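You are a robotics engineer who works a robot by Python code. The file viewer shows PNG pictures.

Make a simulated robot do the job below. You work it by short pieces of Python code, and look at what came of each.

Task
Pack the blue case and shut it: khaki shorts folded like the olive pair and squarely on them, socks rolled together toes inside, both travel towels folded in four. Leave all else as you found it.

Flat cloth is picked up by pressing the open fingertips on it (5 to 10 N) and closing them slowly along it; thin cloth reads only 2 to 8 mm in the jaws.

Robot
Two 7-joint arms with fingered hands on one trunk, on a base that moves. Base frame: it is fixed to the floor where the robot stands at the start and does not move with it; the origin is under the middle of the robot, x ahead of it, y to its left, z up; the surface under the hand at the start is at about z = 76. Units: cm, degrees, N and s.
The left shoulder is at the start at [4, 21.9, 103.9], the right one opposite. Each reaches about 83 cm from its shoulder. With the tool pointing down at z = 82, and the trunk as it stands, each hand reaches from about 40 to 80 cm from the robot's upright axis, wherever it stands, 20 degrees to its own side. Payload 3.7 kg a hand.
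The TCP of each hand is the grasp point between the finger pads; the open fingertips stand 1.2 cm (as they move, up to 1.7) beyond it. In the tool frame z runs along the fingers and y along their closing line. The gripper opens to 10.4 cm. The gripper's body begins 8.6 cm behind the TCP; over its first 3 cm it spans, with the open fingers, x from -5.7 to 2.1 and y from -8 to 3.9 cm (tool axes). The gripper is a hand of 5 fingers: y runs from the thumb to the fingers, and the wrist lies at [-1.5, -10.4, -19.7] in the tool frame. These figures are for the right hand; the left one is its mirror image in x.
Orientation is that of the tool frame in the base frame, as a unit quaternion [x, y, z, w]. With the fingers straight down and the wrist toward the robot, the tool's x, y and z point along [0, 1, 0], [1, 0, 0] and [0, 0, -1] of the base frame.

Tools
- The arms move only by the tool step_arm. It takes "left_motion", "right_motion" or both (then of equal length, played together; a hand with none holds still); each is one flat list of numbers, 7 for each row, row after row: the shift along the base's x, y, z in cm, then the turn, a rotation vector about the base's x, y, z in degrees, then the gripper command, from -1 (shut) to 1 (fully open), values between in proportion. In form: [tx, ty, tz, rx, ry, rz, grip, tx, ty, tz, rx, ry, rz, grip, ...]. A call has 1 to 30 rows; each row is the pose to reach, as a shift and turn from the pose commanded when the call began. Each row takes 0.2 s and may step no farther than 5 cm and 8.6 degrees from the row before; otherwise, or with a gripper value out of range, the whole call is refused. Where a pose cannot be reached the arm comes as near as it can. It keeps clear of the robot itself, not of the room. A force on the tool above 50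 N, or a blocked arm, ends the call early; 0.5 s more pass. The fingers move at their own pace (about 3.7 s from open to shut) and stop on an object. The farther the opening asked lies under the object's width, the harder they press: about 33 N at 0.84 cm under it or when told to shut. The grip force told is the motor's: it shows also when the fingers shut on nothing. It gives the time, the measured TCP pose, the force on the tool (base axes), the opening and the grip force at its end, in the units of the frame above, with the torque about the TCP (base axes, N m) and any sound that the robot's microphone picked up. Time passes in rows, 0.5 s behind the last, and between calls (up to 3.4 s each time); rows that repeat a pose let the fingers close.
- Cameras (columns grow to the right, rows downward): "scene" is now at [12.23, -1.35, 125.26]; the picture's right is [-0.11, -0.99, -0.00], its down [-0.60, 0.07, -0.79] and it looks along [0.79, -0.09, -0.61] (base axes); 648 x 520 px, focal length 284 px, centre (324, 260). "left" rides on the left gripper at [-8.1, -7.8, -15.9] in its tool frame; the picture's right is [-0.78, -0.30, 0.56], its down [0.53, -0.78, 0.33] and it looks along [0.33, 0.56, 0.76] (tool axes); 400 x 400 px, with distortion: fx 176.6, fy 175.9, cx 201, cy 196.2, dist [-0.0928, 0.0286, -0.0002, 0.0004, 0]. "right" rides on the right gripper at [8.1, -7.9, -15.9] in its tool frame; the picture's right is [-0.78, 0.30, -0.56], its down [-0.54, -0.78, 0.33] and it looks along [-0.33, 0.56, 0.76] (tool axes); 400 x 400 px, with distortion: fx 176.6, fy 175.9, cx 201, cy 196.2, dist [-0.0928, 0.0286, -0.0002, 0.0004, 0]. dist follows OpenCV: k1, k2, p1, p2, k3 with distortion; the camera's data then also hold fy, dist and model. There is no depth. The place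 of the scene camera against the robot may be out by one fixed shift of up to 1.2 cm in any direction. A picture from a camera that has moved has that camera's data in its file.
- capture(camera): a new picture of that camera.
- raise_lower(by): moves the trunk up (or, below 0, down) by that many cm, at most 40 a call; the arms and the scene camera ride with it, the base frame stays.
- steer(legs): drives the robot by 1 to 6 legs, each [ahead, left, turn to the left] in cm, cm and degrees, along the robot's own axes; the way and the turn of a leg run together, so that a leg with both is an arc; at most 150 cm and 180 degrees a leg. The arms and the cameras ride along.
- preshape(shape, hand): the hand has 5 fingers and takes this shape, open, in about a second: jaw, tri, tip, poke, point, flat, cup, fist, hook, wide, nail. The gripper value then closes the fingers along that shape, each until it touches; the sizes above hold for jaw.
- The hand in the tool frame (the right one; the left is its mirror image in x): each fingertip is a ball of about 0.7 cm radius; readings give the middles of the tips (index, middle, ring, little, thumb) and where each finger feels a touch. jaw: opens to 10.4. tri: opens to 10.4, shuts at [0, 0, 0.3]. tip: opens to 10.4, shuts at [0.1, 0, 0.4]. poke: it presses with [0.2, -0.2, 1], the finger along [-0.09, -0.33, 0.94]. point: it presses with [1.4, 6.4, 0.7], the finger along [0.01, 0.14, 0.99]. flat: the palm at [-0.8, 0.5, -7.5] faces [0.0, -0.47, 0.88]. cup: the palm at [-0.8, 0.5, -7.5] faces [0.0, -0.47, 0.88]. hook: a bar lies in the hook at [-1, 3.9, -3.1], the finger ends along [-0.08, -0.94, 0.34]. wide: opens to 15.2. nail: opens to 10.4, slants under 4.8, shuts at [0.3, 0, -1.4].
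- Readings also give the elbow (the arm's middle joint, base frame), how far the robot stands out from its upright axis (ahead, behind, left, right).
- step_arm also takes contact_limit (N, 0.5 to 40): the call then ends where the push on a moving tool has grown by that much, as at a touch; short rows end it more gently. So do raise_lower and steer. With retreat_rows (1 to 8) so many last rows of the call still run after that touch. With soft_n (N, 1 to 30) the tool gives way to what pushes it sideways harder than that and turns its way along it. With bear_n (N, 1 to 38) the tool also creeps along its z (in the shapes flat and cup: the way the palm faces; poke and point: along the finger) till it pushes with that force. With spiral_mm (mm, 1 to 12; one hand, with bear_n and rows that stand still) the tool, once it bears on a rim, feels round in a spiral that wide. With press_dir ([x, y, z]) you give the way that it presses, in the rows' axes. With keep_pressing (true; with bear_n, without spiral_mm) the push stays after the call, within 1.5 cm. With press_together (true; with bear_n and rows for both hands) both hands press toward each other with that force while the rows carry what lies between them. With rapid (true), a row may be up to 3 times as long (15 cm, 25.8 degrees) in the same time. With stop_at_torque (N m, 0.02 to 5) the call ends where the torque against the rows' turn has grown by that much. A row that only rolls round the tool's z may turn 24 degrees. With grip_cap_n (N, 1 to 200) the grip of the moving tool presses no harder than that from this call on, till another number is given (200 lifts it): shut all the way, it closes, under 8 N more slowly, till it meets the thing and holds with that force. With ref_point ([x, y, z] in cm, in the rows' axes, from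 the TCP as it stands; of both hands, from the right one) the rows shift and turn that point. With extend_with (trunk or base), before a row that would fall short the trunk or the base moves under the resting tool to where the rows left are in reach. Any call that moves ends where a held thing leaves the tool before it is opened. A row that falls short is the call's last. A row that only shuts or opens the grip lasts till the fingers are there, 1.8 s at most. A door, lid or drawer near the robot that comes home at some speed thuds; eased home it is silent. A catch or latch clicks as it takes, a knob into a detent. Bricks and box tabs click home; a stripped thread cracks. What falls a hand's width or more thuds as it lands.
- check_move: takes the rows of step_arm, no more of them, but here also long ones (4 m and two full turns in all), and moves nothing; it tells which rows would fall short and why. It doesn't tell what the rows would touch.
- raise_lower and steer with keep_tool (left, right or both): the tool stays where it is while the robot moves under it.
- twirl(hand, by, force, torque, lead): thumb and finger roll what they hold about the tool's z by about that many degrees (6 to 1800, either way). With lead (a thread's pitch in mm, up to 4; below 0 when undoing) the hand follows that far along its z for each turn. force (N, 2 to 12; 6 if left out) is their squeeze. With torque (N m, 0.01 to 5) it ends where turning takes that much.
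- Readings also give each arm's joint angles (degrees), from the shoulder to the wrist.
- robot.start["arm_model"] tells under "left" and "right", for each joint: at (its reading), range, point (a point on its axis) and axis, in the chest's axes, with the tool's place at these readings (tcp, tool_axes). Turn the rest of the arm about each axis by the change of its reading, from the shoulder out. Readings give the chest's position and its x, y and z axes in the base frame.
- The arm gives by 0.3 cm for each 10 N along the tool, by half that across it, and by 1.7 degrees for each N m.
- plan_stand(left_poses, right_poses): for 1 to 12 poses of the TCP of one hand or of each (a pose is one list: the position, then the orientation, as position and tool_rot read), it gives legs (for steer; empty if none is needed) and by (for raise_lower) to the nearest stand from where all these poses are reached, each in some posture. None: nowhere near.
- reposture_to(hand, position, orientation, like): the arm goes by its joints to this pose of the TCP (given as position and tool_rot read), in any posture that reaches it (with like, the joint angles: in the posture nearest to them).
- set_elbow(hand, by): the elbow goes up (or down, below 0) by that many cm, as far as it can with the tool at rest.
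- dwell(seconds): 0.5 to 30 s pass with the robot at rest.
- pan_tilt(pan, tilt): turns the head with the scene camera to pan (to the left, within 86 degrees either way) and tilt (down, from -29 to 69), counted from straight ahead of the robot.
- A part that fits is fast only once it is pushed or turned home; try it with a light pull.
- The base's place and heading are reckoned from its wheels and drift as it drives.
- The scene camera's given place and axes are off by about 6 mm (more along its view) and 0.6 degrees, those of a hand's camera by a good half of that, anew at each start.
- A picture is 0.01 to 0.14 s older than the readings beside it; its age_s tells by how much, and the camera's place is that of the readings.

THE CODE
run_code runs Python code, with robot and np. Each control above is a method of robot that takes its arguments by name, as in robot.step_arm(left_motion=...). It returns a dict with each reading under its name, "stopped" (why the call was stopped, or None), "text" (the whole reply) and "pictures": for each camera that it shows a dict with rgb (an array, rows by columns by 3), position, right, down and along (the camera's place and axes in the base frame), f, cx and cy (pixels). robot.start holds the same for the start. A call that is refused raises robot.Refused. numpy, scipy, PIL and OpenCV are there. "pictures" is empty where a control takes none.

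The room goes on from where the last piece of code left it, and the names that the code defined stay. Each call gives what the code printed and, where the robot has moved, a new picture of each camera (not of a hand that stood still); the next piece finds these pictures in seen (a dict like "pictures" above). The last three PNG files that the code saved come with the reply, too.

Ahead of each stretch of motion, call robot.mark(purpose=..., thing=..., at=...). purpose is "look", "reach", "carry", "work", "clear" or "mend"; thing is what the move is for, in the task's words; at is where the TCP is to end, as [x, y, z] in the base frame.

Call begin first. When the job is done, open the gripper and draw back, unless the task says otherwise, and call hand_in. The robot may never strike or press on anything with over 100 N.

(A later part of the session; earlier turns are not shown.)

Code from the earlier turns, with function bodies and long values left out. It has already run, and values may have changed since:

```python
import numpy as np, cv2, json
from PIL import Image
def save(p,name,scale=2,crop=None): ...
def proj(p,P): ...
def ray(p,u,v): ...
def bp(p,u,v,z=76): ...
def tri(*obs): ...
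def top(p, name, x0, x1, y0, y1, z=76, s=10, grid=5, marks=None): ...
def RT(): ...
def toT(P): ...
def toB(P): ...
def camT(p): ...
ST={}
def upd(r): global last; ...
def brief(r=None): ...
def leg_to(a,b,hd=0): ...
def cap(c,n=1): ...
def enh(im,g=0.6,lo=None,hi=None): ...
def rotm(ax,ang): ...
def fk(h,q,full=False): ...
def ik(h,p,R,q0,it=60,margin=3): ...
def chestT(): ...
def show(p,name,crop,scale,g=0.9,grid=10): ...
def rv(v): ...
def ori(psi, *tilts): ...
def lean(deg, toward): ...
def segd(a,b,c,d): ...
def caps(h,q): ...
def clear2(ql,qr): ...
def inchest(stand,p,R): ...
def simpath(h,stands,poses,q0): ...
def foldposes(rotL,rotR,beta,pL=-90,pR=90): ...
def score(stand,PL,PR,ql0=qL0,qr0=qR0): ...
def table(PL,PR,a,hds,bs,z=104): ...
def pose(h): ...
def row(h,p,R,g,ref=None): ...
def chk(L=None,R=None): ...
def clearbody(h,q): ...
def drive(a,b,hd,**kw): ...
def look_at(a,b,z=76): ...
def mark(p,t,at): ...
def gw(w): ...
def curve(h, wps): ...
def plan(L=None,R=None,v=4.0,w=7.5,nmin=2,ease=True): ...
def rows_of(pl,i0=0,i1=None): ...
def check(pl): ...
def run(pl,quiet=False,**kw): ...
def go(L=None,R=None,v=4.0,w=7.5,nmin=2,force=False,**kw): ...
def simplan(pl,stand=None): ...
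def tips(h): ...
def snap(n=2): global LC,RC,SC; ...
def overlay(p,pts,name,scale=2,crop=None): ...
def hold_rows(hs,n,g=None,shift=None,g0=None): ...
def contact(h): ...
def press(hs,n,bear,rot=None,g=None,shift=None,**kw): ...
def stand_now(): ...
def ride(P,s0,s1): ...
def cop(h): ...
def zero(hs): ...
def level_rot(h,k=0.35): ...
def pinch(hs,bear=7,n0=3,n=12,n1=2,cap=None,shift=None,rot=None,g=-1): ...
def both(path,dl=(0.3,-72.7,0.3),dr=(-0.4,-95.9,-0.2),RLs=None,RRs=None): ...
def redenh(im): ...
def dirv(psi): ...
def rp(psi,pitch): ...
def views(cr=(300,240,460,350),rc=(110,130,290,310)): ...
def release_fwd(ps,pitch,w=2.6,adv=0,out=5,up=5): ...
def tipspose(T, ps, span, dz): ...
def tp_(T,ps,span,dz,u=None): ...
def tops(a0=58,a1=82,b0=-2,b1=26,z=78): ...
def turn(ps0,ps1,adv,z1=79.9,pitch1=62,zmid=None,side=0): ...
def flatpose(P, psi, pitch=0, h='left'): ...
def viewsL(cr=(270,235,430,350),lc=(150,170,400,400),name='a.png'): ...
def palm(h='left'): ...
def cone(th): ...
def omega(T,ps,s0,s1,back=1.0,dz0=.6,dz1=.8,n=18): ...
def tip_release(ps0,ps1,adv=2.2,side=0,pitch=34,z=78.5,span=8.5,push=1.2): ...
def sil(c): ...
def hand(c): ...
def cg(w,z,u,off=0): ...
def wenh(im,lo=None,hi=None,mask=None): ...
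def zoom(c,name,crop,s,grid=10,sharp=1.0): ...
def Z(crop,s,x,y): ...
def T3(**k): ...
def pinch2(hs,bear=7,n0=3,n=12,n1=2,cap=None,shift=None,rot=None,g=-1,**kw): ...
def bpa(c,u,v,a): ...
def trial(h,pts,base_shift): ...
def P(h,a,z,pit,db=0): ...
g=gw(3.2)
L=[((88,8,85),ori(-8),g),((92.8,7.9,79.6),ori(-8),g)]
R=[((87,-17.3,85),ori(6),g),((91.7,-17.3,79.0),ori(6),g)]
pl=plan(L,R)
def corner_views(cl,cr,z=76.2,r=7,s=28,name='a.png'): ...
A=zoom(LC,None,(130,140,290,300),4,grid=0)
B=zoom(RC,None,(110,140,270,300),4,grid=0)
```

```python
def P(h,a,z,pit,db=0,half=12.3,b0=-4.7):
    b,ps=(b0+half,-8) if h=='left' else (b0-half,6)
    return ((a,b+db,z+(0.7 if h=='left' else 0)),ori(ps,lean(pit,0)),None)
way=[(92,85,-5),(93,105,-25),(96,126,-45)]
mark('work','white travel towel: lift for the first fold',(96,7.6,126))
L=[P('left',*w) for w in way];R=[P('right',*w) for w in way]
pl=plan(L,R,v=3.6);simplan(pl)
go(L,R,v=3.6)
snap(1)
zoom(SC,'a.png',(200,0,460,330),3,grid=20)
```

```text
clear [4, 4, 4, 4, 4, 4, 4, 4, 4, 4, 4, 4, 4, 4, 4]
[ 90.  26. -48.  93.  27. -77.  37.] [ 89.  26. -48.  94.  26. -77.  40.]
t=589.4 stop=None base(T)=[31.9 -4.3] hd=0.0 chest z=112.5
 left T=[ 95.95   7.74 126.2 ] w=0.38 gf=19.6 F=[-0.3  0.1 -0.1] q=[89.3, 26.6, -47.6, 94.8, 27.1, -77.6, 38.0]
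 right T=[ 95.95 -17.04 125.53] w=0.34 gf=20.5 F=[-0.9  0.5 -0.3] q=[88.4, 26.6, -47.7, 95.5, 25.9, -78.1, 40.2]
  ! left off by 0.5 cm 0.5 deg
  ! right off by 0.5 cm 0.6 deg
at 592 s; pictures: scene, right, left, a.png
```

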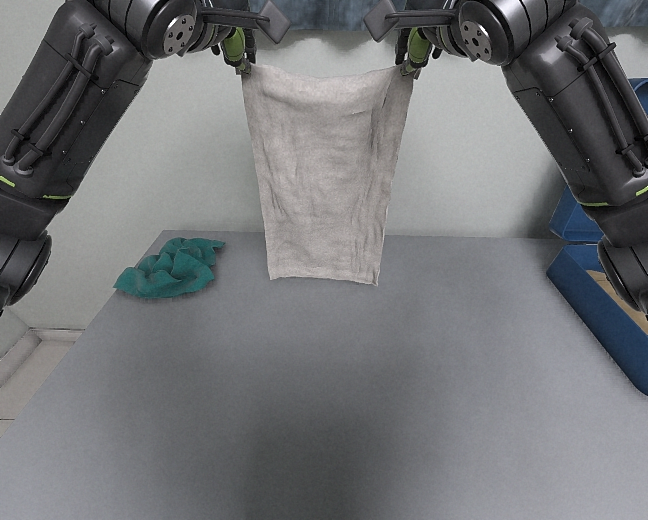

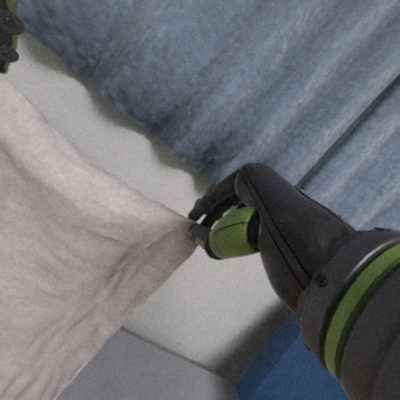

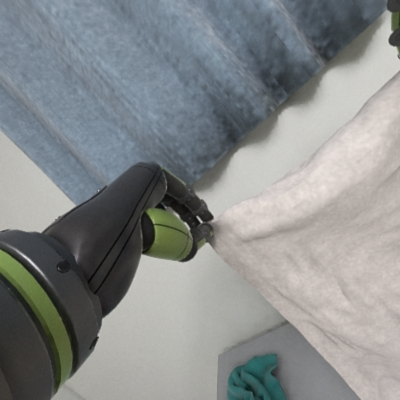

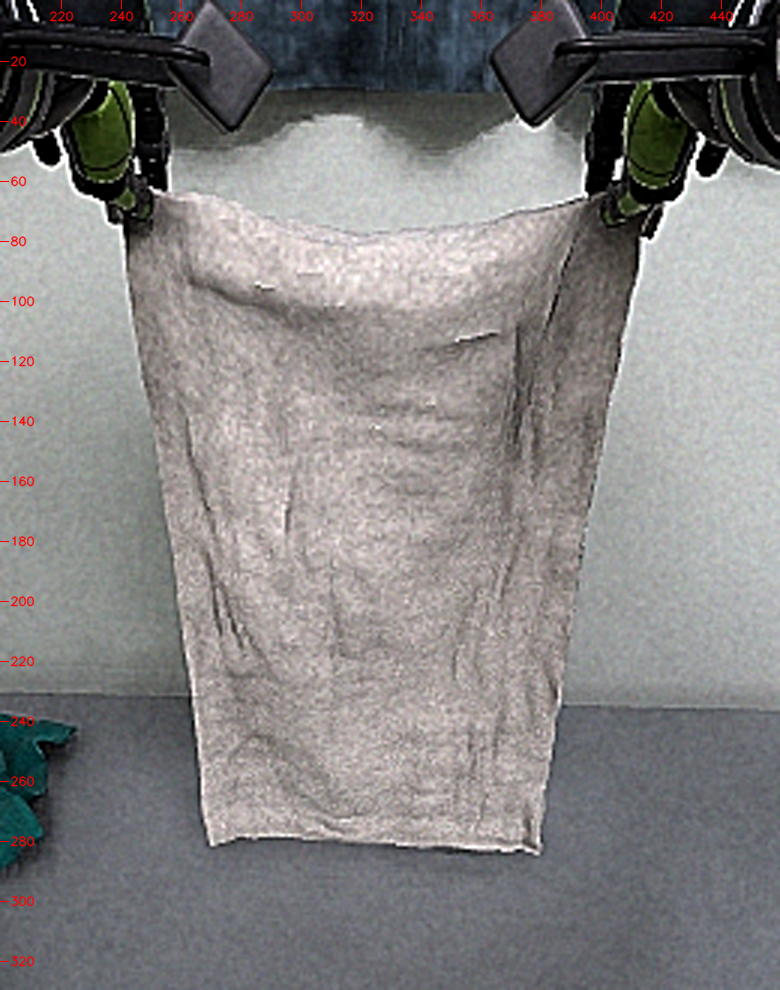

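```python
mark('work','white travel towel: first fold',(88,8,82))
way=[(93,121.5,-42),(82,111,-30),(69,98,-12),(67,94,-8),(72,90.5,-5),(80,86,-3),(87,82.5,0)]
L=[P('left',*w,half=12.6) for w in way];R=[P('right',*w,half=12.6) for w in way]
go(L,R,v=3.0)
snap(2)
top(SC,'a.png',60,105,-28,18,z=76.2,s=20)
```

```text
Traceback (most recent call last):
  File "code161", line 4, in <module>
    go(L,R,v=3.0)
    ~~^^^^^^^^^^^
  File "code16", line 54, in go
    raise RuntimeError('not moved: %d rows; %s'%(n,t))
RuntimeError: not moved: 24 rows; left hand would fall short: row 13, 14, 15, 16 (row 13: joint 4 at its end (1 is at the shoulder); short by 3.0 cm and 3.0 degrees; another posture of the arm reaches the last pose; with extend_with the robot looks for a place from which the rows are in reach)
right hand would fall short: row 12, 13, 14, 15, 16 (row 12: joint 4 at its end (1 is at the shoulder); short by 0.7 cm and 0.0 degrees; another posture of the arm reaches the last pose; with extend_with the robot looks for a place from which the rows are in reach)
at 592 s; pictures: scene
```

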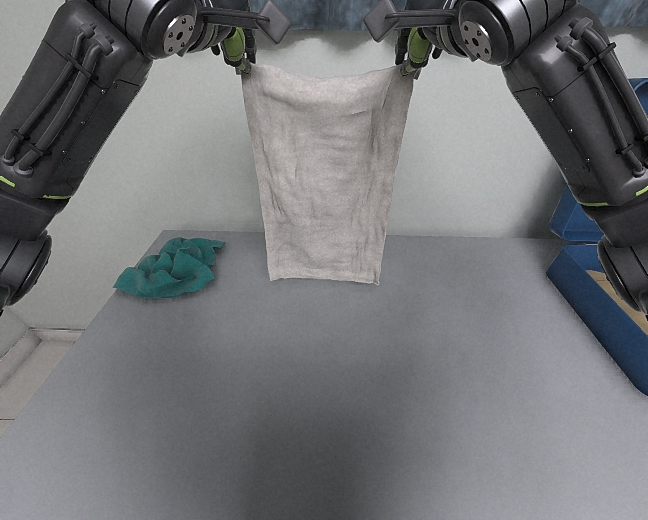

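```python
way=[(96,122,-42),(85,111,-24),(73,99,-4),(70.5,94.5,2),(75,90.5,0),(83,86,0),(90,82.5,0)]
L=[P('left',*w,half=12.6) for w in way];R=[P('right',*w,half=12.6) for w in way]
go(L,R,v=3.0)
snap(2)
top(SC,'a.png',60,105,-28,18,z=76.2,s=20)
```

```text
t=597.4 stop=None base(T)=[31.9 -4.3] hd=0.0 chest z=112.4
 left T=[89.9   7.91 83.24] w=0.34 gf=19.9 F=[-0.6  0.3 -0.1] q=[61.7, 33.0, -66.5, 92.7, 39.9, -71.6, 48.2]
 right T=[ 89.91 -17.28  82.47] w=0.23 gf=20.1 F=[-0.3  0.7 -0.4] q=[63.1, 33.4, -69.8, 92.1, 39.9, -70.5, 51.0]
at 597 s; pictures: scene, right, left, a.png
```

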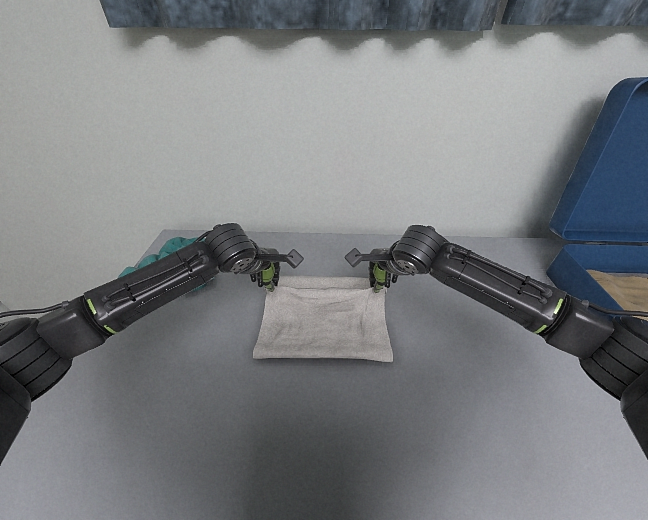

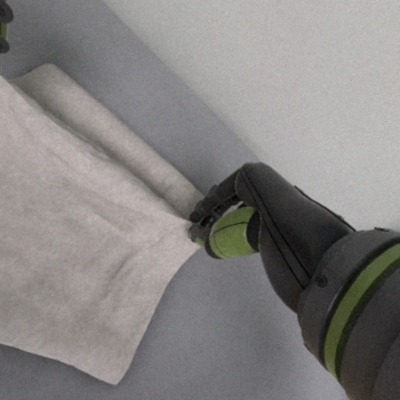

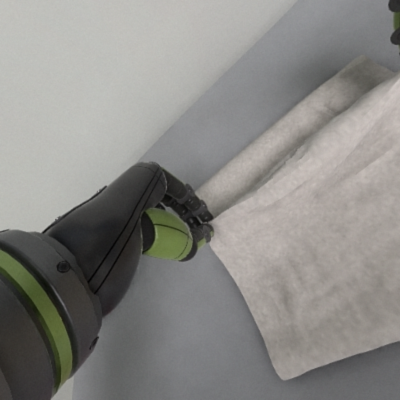

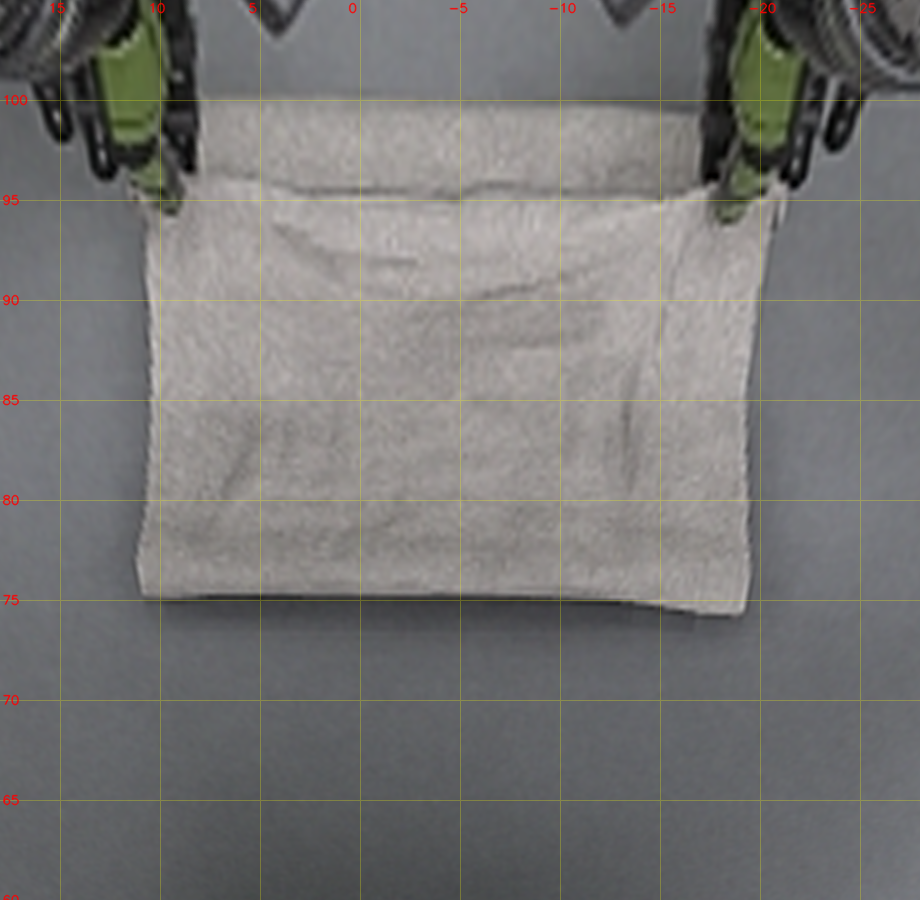

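```python
snap(3)
zoom(RC,'a.png',(0,40,240,280),4,grid=20)
zoom(LC,'b.png',(170,30,400,260),4,grid=20)
print(bp(RC,52,63,76.2),bp(LC,362,55,76.2))
```

```text
[99.63362544 10.13164    76.2       ] [ 99.26533894 -21.99986665  76.2       ]
at 597 s; pictures: a.png, b.png
```

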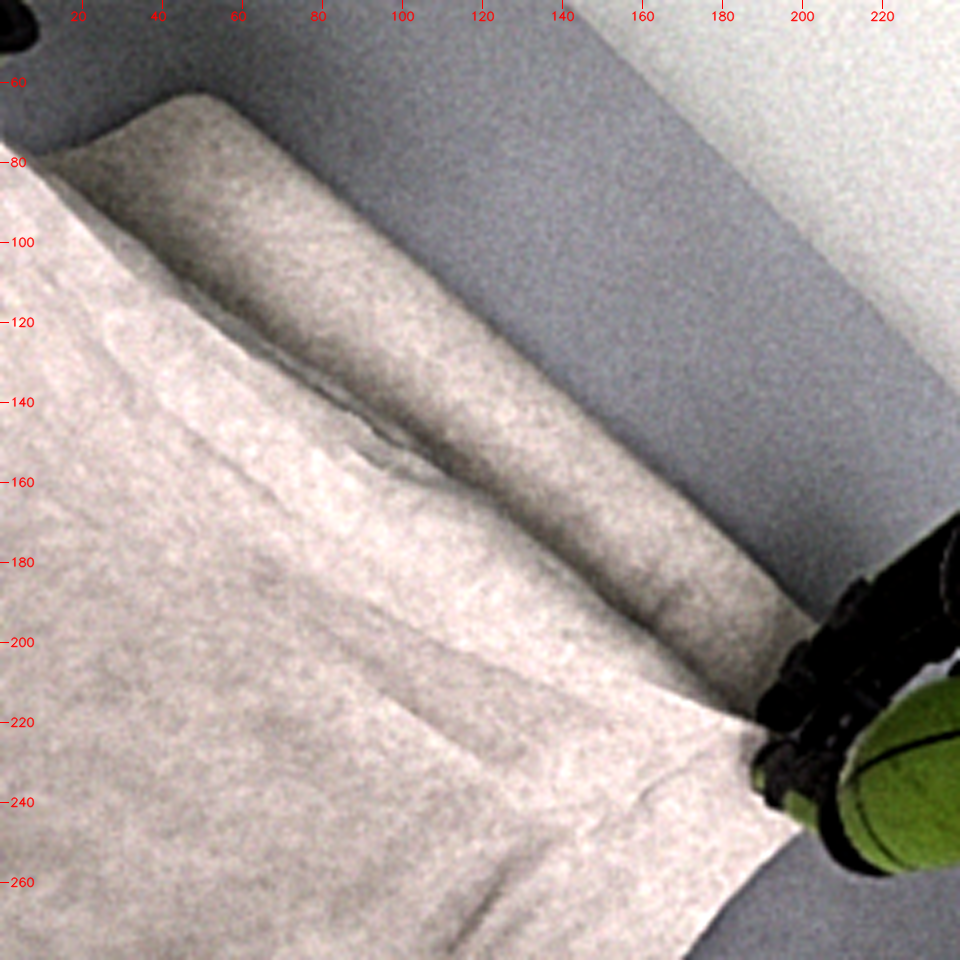

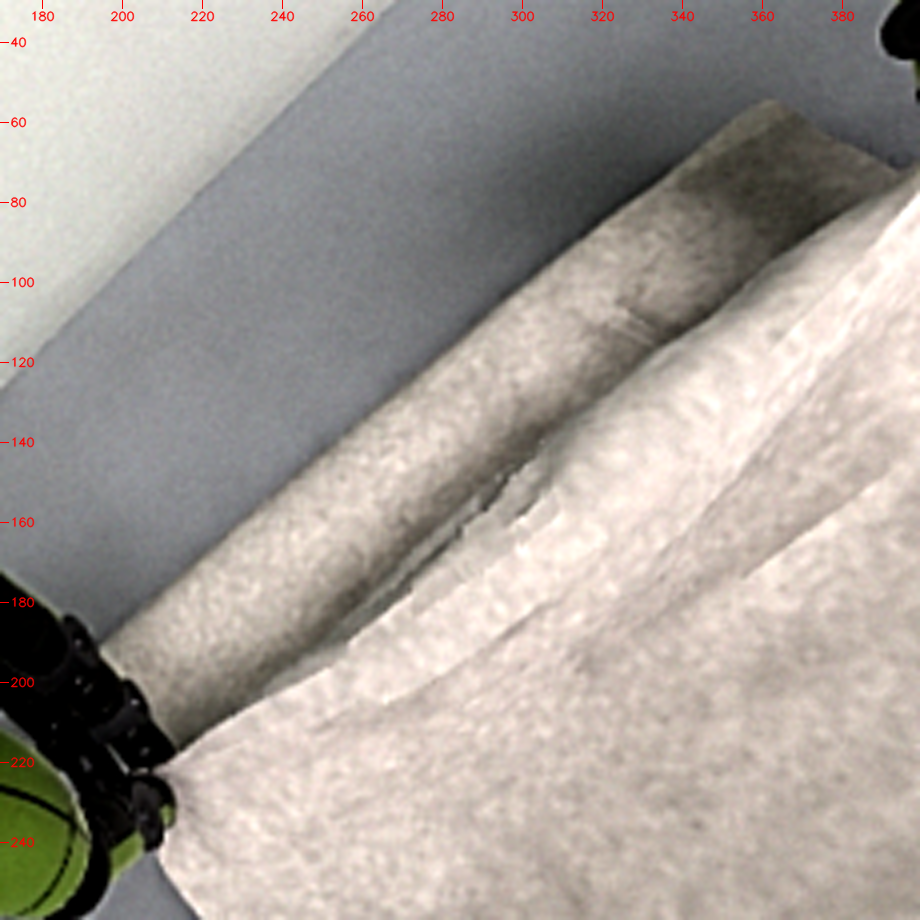

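```python
mark('mend','white travel towel: lower hem tucked under, lay it again',(103,8,124))
way=[(88,93,-8),(92,110,-28),(103,123,-48)]
L=[P('left',*w,half=12.5) for w in way];R=[P('right',*w,half=12.5) for w in way]
go(L,R,v=3.4)
snap(1)
zoom(SC,'a.png',(230,180,420,310),5,grid=20)
```

```text
t=601.1 stop=None base(T)=[31.9 -4.3] hd=0.0 chest z=112.5
 left T=[103.07   7.8  123.71] w=0.34 gf=20.5 F=[-0.2  0.3  0.2] q=[89.9, 25.6, -56.3, 81.6, 23.7, -60.4, 40.6]
 right T=[103.07 -17.2  122.99] w=0.15 gf=20.1 F=[-0.6  0.6 -0.3] q=[90.4, 26.7, -59.1, 82.5, 22.6, -60.4, 45.9]
at 603 s; pictures: scene, right, left, a.png
```

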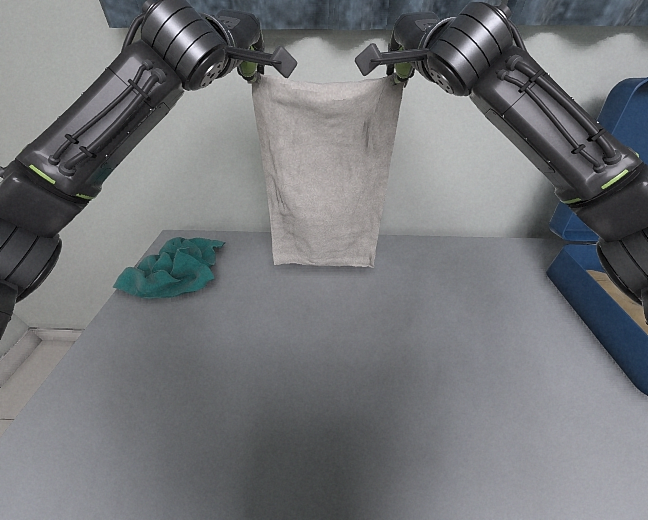

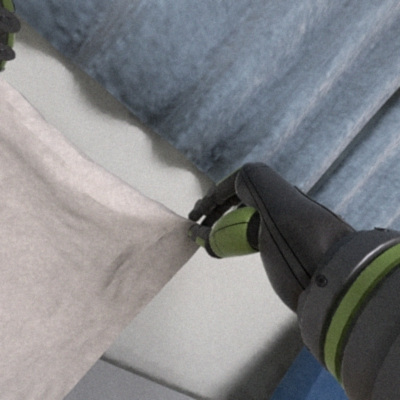

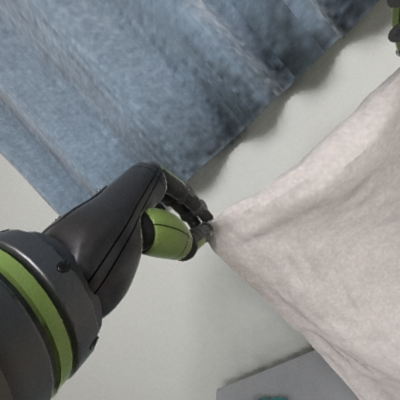

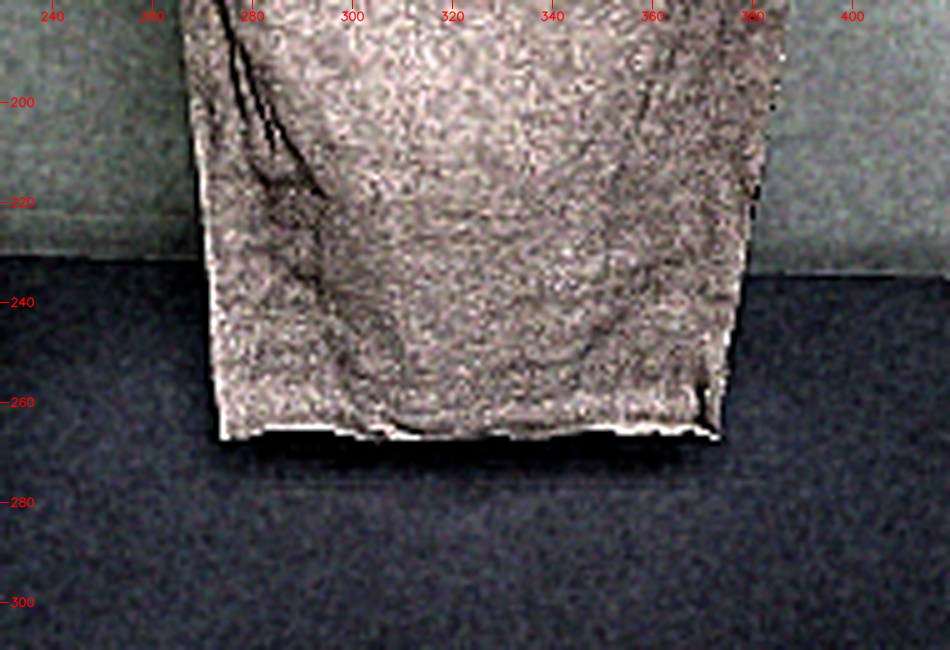

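```python
snap(3)
for a in (102,103,104): print([bpa(SC,u,v,a).round(1) for u,v in [(273.5,267),(320,267),(373,267)]])
A=zoom(LC,None,(170,180,250,270),7,grid=0);B=zoom(RC,None,(150,180,230,270),7,grid=0)
Image.fromarray(np.hstack([A,B])).save('a.png')
print(ST['right_fingertips'],ST['left_fingertips'])
```

```text
[array([102. ,   9.6,  77.9]), array([102. ,  -3.5,  77.8]), array([102. , -18.4,  77.8])]
[array([103. ,   9.8,  76.9]), array([103. ,  -3.5,  76.9]), array([103. , -18.7,  76.8])]
[array([104. ,  10.1,  76. ]), array([104. ,  -3.5,  75.9]), array([104. , -18.9,  75.9])]
[[0.6, 1.18, 0.51], [-1.16, 1.14, 0.39], [-2.76, 0.29, -0.01], [-4.31, 0.48, -1.25], [0.07, -0.44, 0.27]] [[-0.49, 1.06, 0.34], [1.09, 0.91, 0.41], [2.7, 0.3, -0.04], [4.15, 0.47, -1.2], [-0.13, -0.17, 0.08]]
at 604 s; pictures: a.png
```

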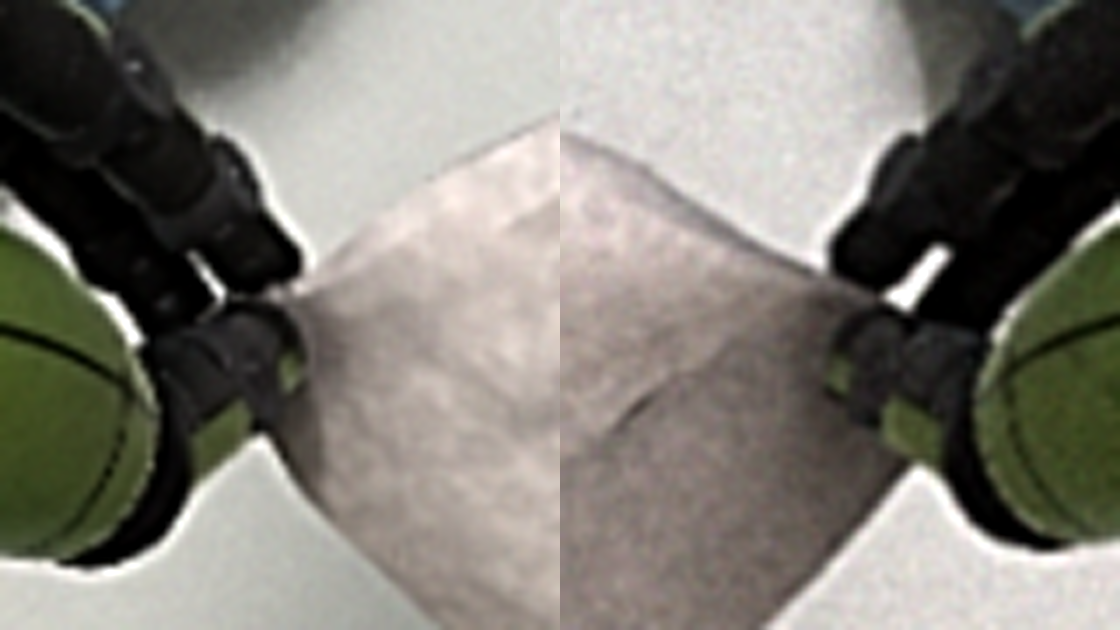

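```python
mark('work','white travel towel: first fold',(70.5,8,95))
way=[(99,122.2,-46),(93.5,120,-40),(83.5,110.5,-22),(73,99,-3),(70.5,95,2)]
L=[P('left',*w,half=12.5) for w in way];R=[P('right',*w,half=12.5) for w in way]
go(L,R,v=3.2)
snap(2)
top(SC,'a.png',60,105,-28,18,z=76.2,s=20)
```

```text
t=607.6 stop=None base(T)=[31.9 -4.3] hd=0.0 chest z=112.4
 left T=[70.43  7.83 95.71] w=0.27 gf=19.9 F=[-0.3  0.1 -0.1] q=[70.7, 43.7, -60.5, 137.2, 56.6, -102.8, 72.4]
 right T=[ 70.36 -17.15  95.04] w=0.15 gf=20.5 F=[-0.2  0.7 -0.3] q=[69.7, 44.4, -61.2, 137.8, 54.8, -102.3, 73.8]
at 609 s; pictures: scene, right, left, a.png
```

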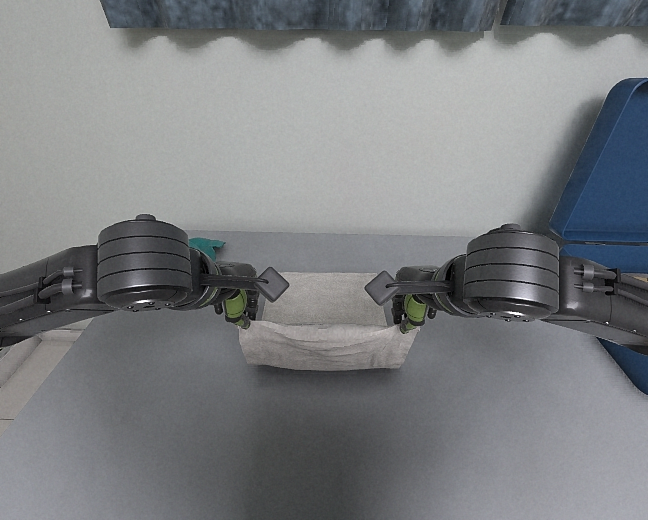

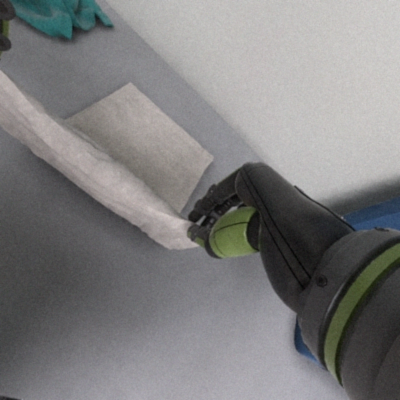

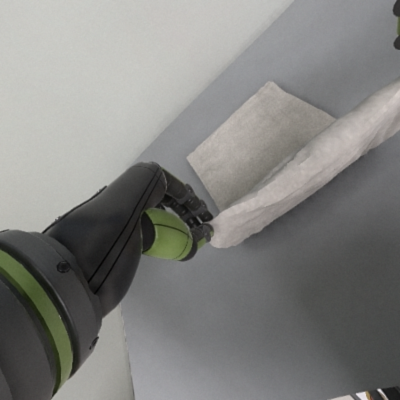

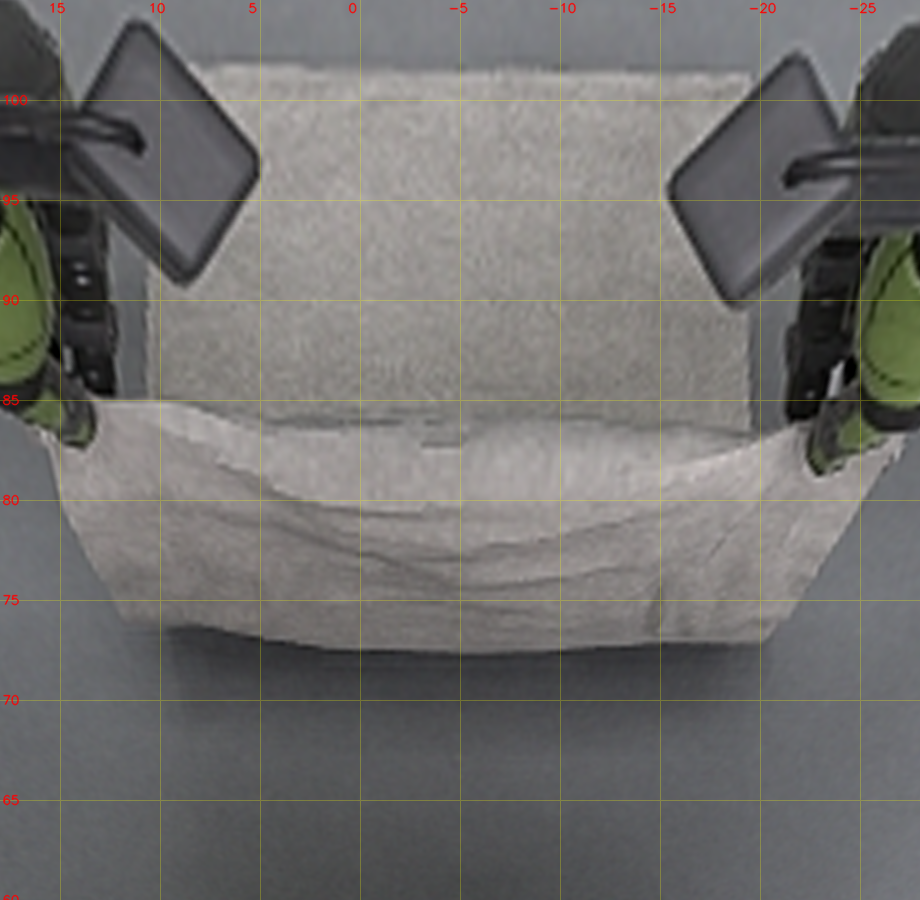

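```python
mark('work','white travel towel: first fold',(94.5,8,82))
way=[(76,91.5,0),(85,86.5,-2),(94.5,81.5,-3)]
L=[P('left',*w,half=12.6,b0=-4.5) for w in way];R=[P('right',*w,half=12.6,b0=-4.5) for w in way]
go(L,R,v=3.0)
snap(3)
def tops3(a0,a1,b0,b1,z=76.3,s=14,name='a.png',cams=None):
    cams=cams or (LC,SC,RC)
    Image.fromarray(np.vstack([top(c,None,a0,a1,b0,b1,z=z,s=s) for c in cams])).save(name)
tops3(88,106,-26,17,s=22)
top(SC,'b.png',65,110,-28,18,z=76.2,s=18)
```

```text
t=611.2 stop=None base(T)=[31.9 -4.3] hd=0.0 chest z=112.4
 left T=[94.54  8.09 82.2 ] w=0.27 gf=20.2 F=[-0.4  0.4  0.4] q=[63.8, 29.3, -68.8, 81.4, 39.3, -63.6, 44.4]
 right T=[ 94.56 -17.14  81.5 ] w=0.15 gf=19.9 F=[-0.1  0.5 -0.1] q=[63.7, 28.5, -69.6, 80.6, 38.0, -63.8, 46.6]
at 611 s; pictures: scene, right, left, a.png, b.png
```

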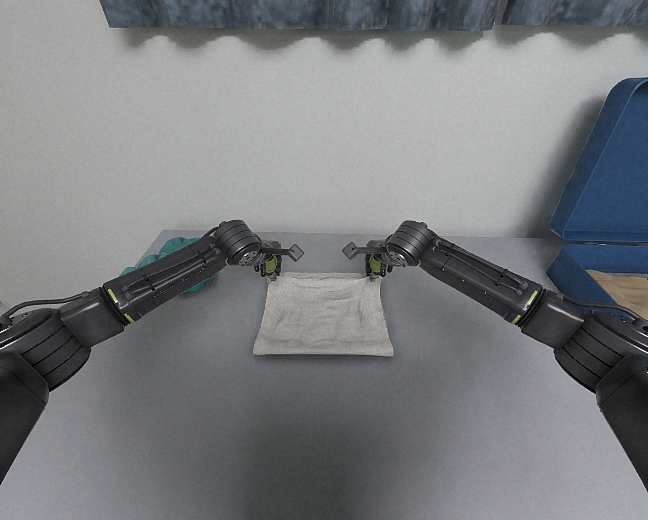

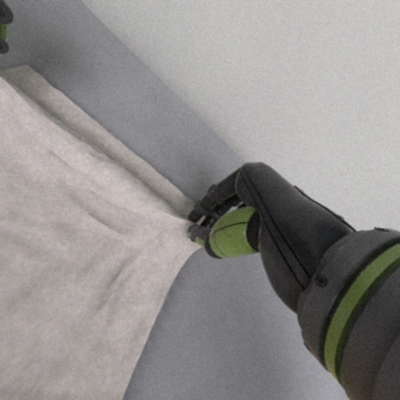

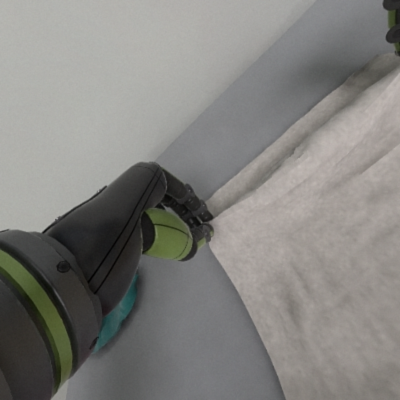

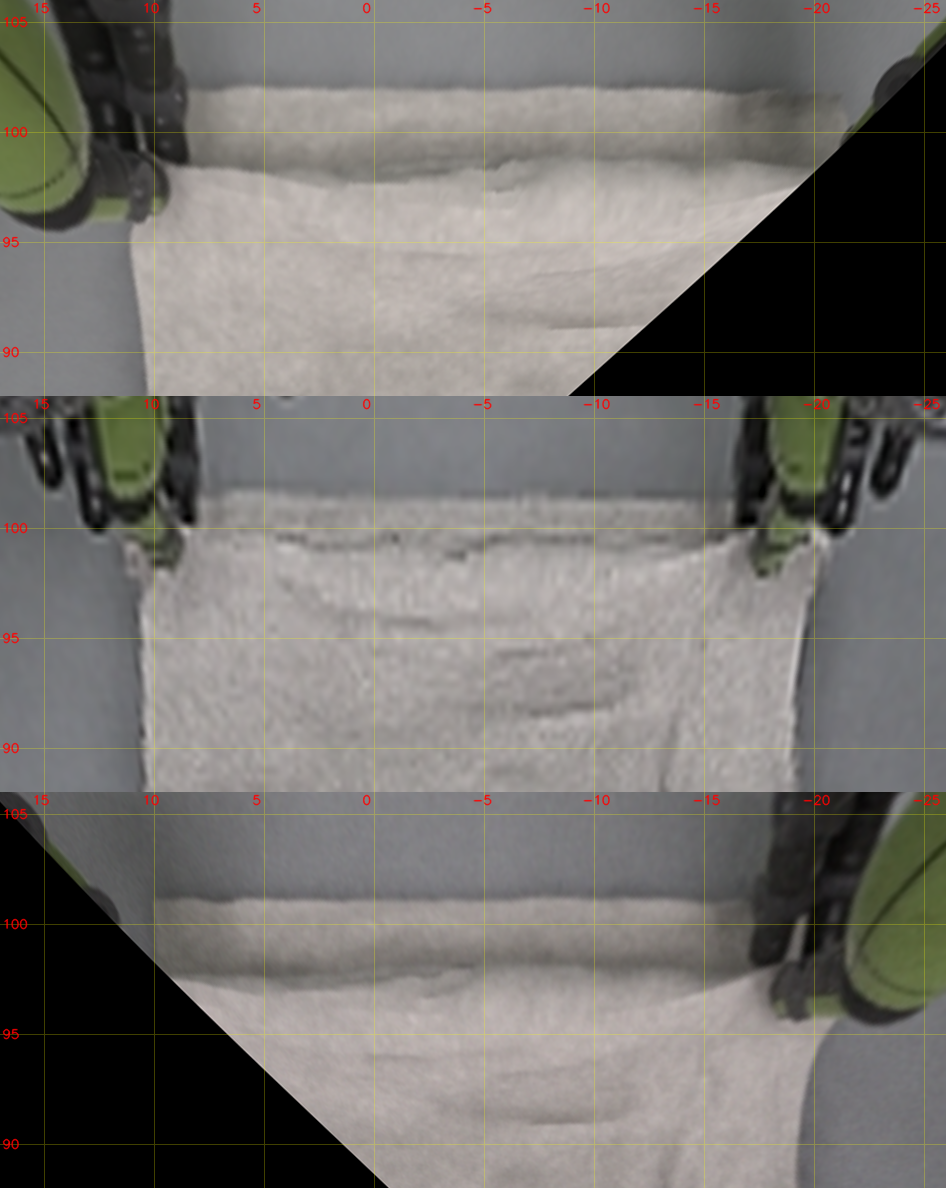

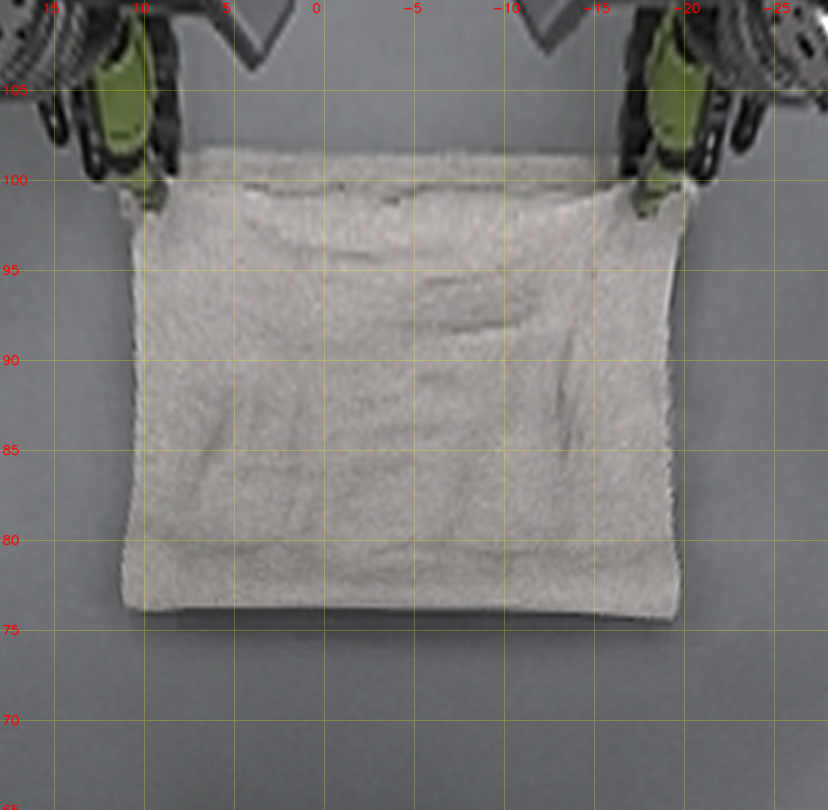

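```python
way=[(96.4,81,-3),(96.6,79.8,-2),(96.3,78.4,0)]
L=[P('left',*w,half=12.6,b0=-4.5) for w in way];R=[P('right',*w,half=12.6,b0=-4.5) for w in way]
go(L,R,v=1.5)
snap(3)
tops3(88,106,-26,17,s=22)
```

```text
t=612.8 stop=None base(T)=[31.9 -4.3] hd=0.0 chest z=112.4
 left T=[96.32  8.11 79.06] w=0.27 gf=20.1 F=[-0.4  0.3  0.4] q=[63.9, 25.2, -70.2, 70.8, 42.0, -59.2, 40.3]
 right T=[ 96.28 -17.09  78.37] w=0.15 gf=19.7 F=[-0.1  0.4  0.1] q=[62.8, 24.3, -69.5, 70.3, 39.7, -59.6, 42.6]
at 613 s; pictures: scene, right, left, a.png
```

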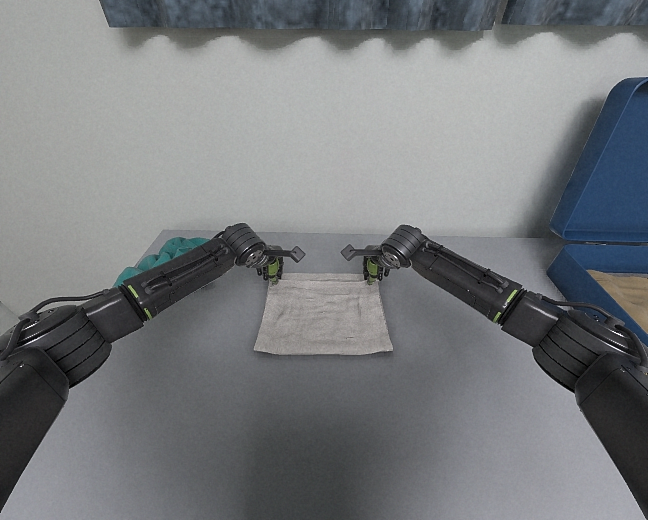

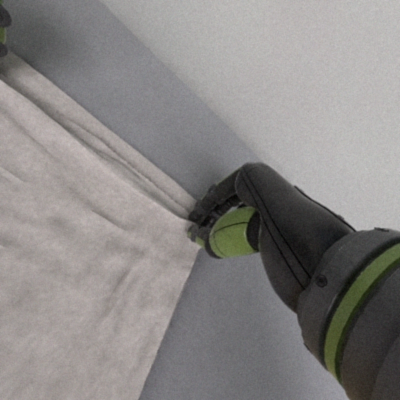

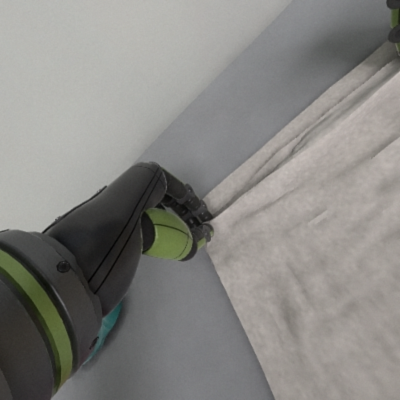

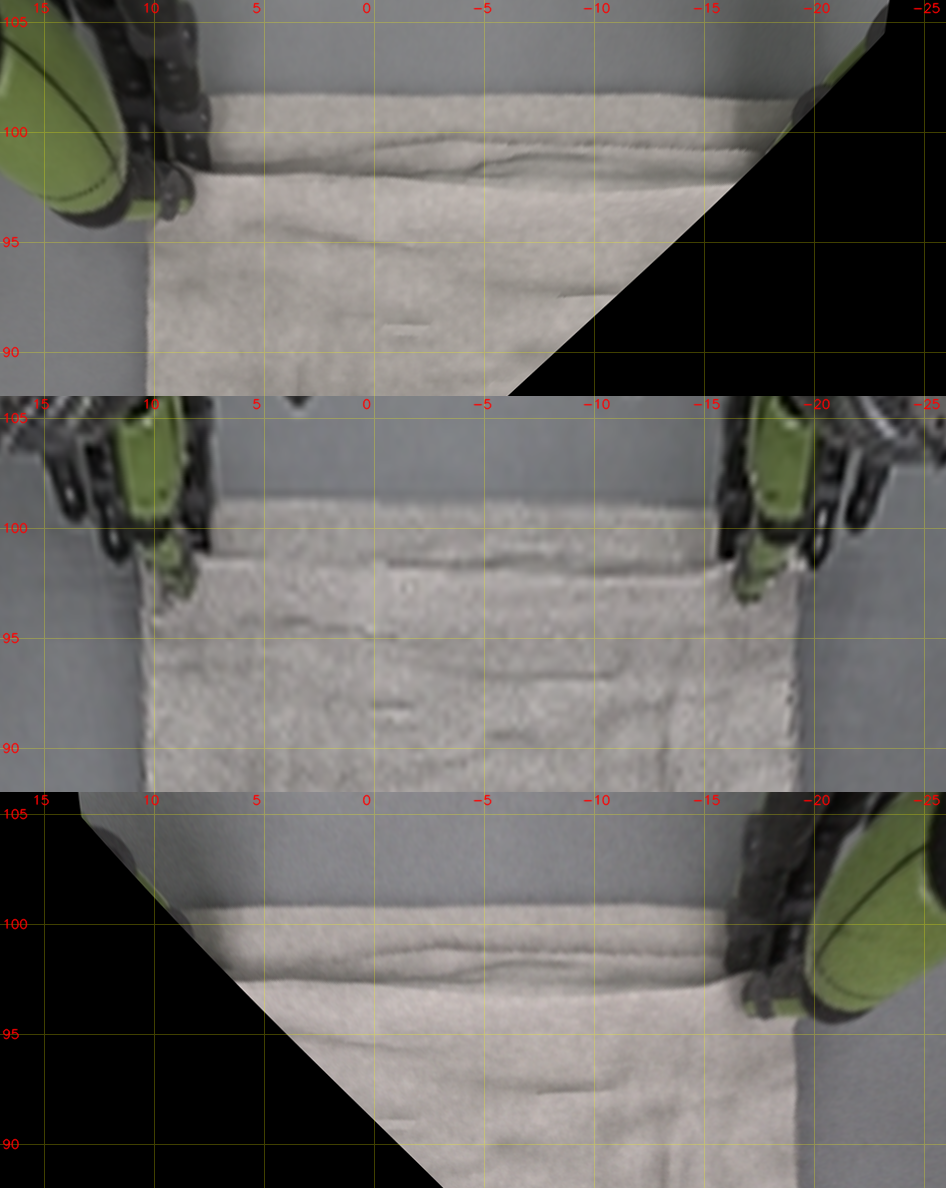

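```python
mark('clear','white travel towel',(92,10,87))
g=gw(3.4)
pl_,Rl=pose('left');pr_,Rr=pose('right')
L=[(pl_+[0,0,.1],None,-0.7,.25),(pl_+[0,0,.8],None,g,.5),(pl_+[-1,.5,5],None,g,.75),((90,12,88),ori(-30),g,1)]
R=[(pr_+[0,0,.1],None,-0.7,.25),(pr_+[0,0,.8],None,g,.5),(pr_+[-1,-.5,5],None,g,.75),((95,-14,87),ori(8),g,1)]
go(L,R,nmin=11)
snap(3)
top(SC,'b.png',65,110,-28,18,z=76.4,s=18)
tops3(88,106,-26,17,s=22,cams=(LC,RC))
```

```text
t=616.6 stop=None base(T)=[31.9 -4.3] hd=-0.1 chest z=112.4
 left T=[90.03 12.01 87.97] w=3.27 gf=0.0 F=[-0.4  0.5 -0.1] q=[68.1, 42.2, -65.9, 90.9, 64.2, -62.9, 15.8]
 right T=[ 95.02 -14.02  87.01] w=3.19 gf=0.1 F=[-0.2  0.2 -0.1] q=[71.0, 24.1, -69.2, 78.0, 45.3, -70.5, 43.4]
at 617 s; pictures: scene, right, left, b.png, a.png
```

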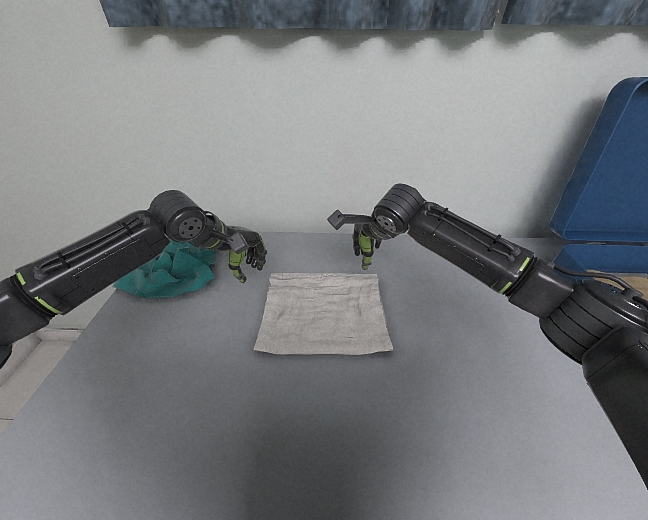

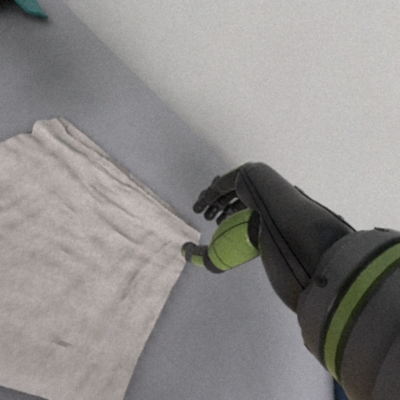

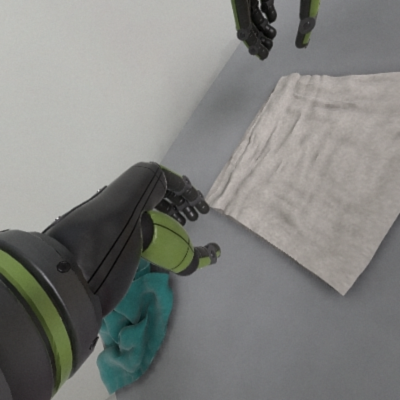

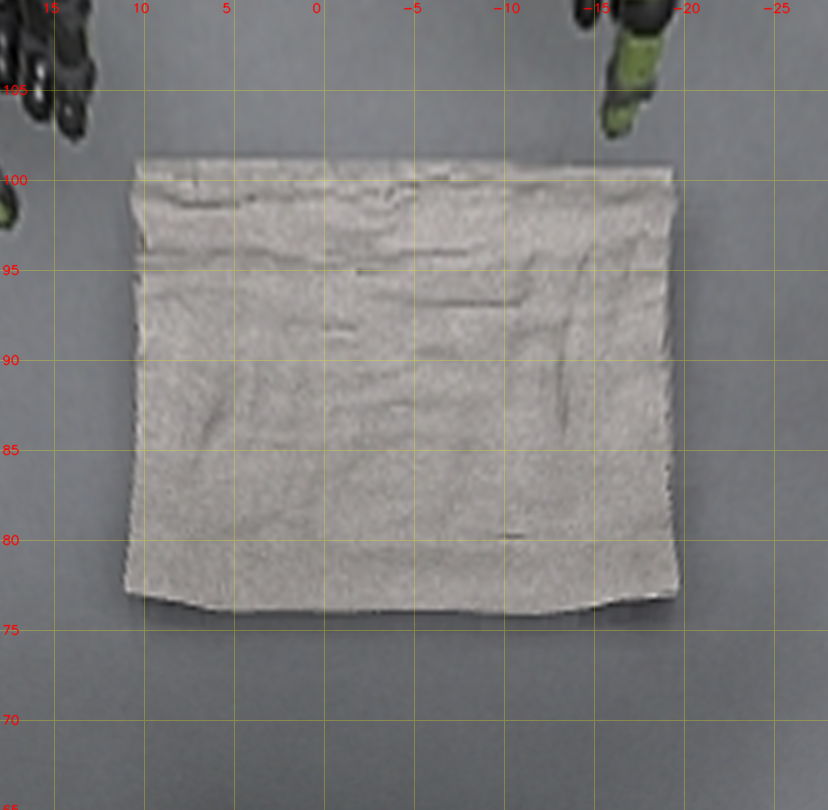

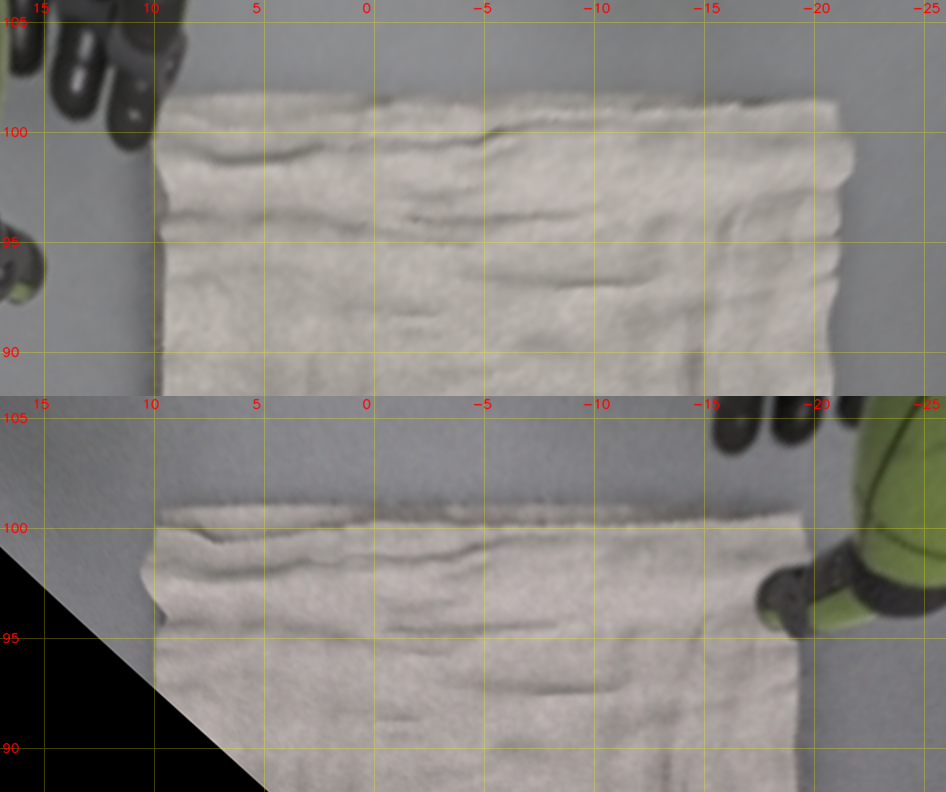

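```python
g=gw(4.2)
L=[((82,4,86),ori(-70),g),((79,-3.5,83),ori(-88),g)]
R=[((97,-6,83),ori(2),g),((97.6,-4.6,78.8),ori(0),g)]
pl=plan(L,R);print(check(pl));simplan(pl)
for ps in (-90,-75):
  L=[((82,4,86),ori(-70),g),((78.5,-4.6,78),ori(ps),g)]
  pl2=plan(L,R);print(check(pl2));simplan(pl2)
```

```text
(9, 'every row is in reach')
clear [11, 9, 6, 3, 1, 0, 0, 0, 0]
[ 64.  27. -71.  89.  87. -65. -35.] [ 68.   3. -74.  52.  35. -63.  54.]
(10, 'every row is in reach')
clear [11, 10, 7, 4, 2, 0, 0, 0, 1, 1]
[ 60.  25. -73.  85.  86. -61. -40.] [ 68.   3. -74.  52.  34. -63.  54.]
(10, 'every row is in reach')
clear [11, 10, 7, 4, 2, 0, 0, 1, 2, 2]
[ 59.  28. -74.  92.  73. -56. -17.] [ 68.   3. -74.  52.  34. -63.  54.]
at 617 s; pictures: scene
```

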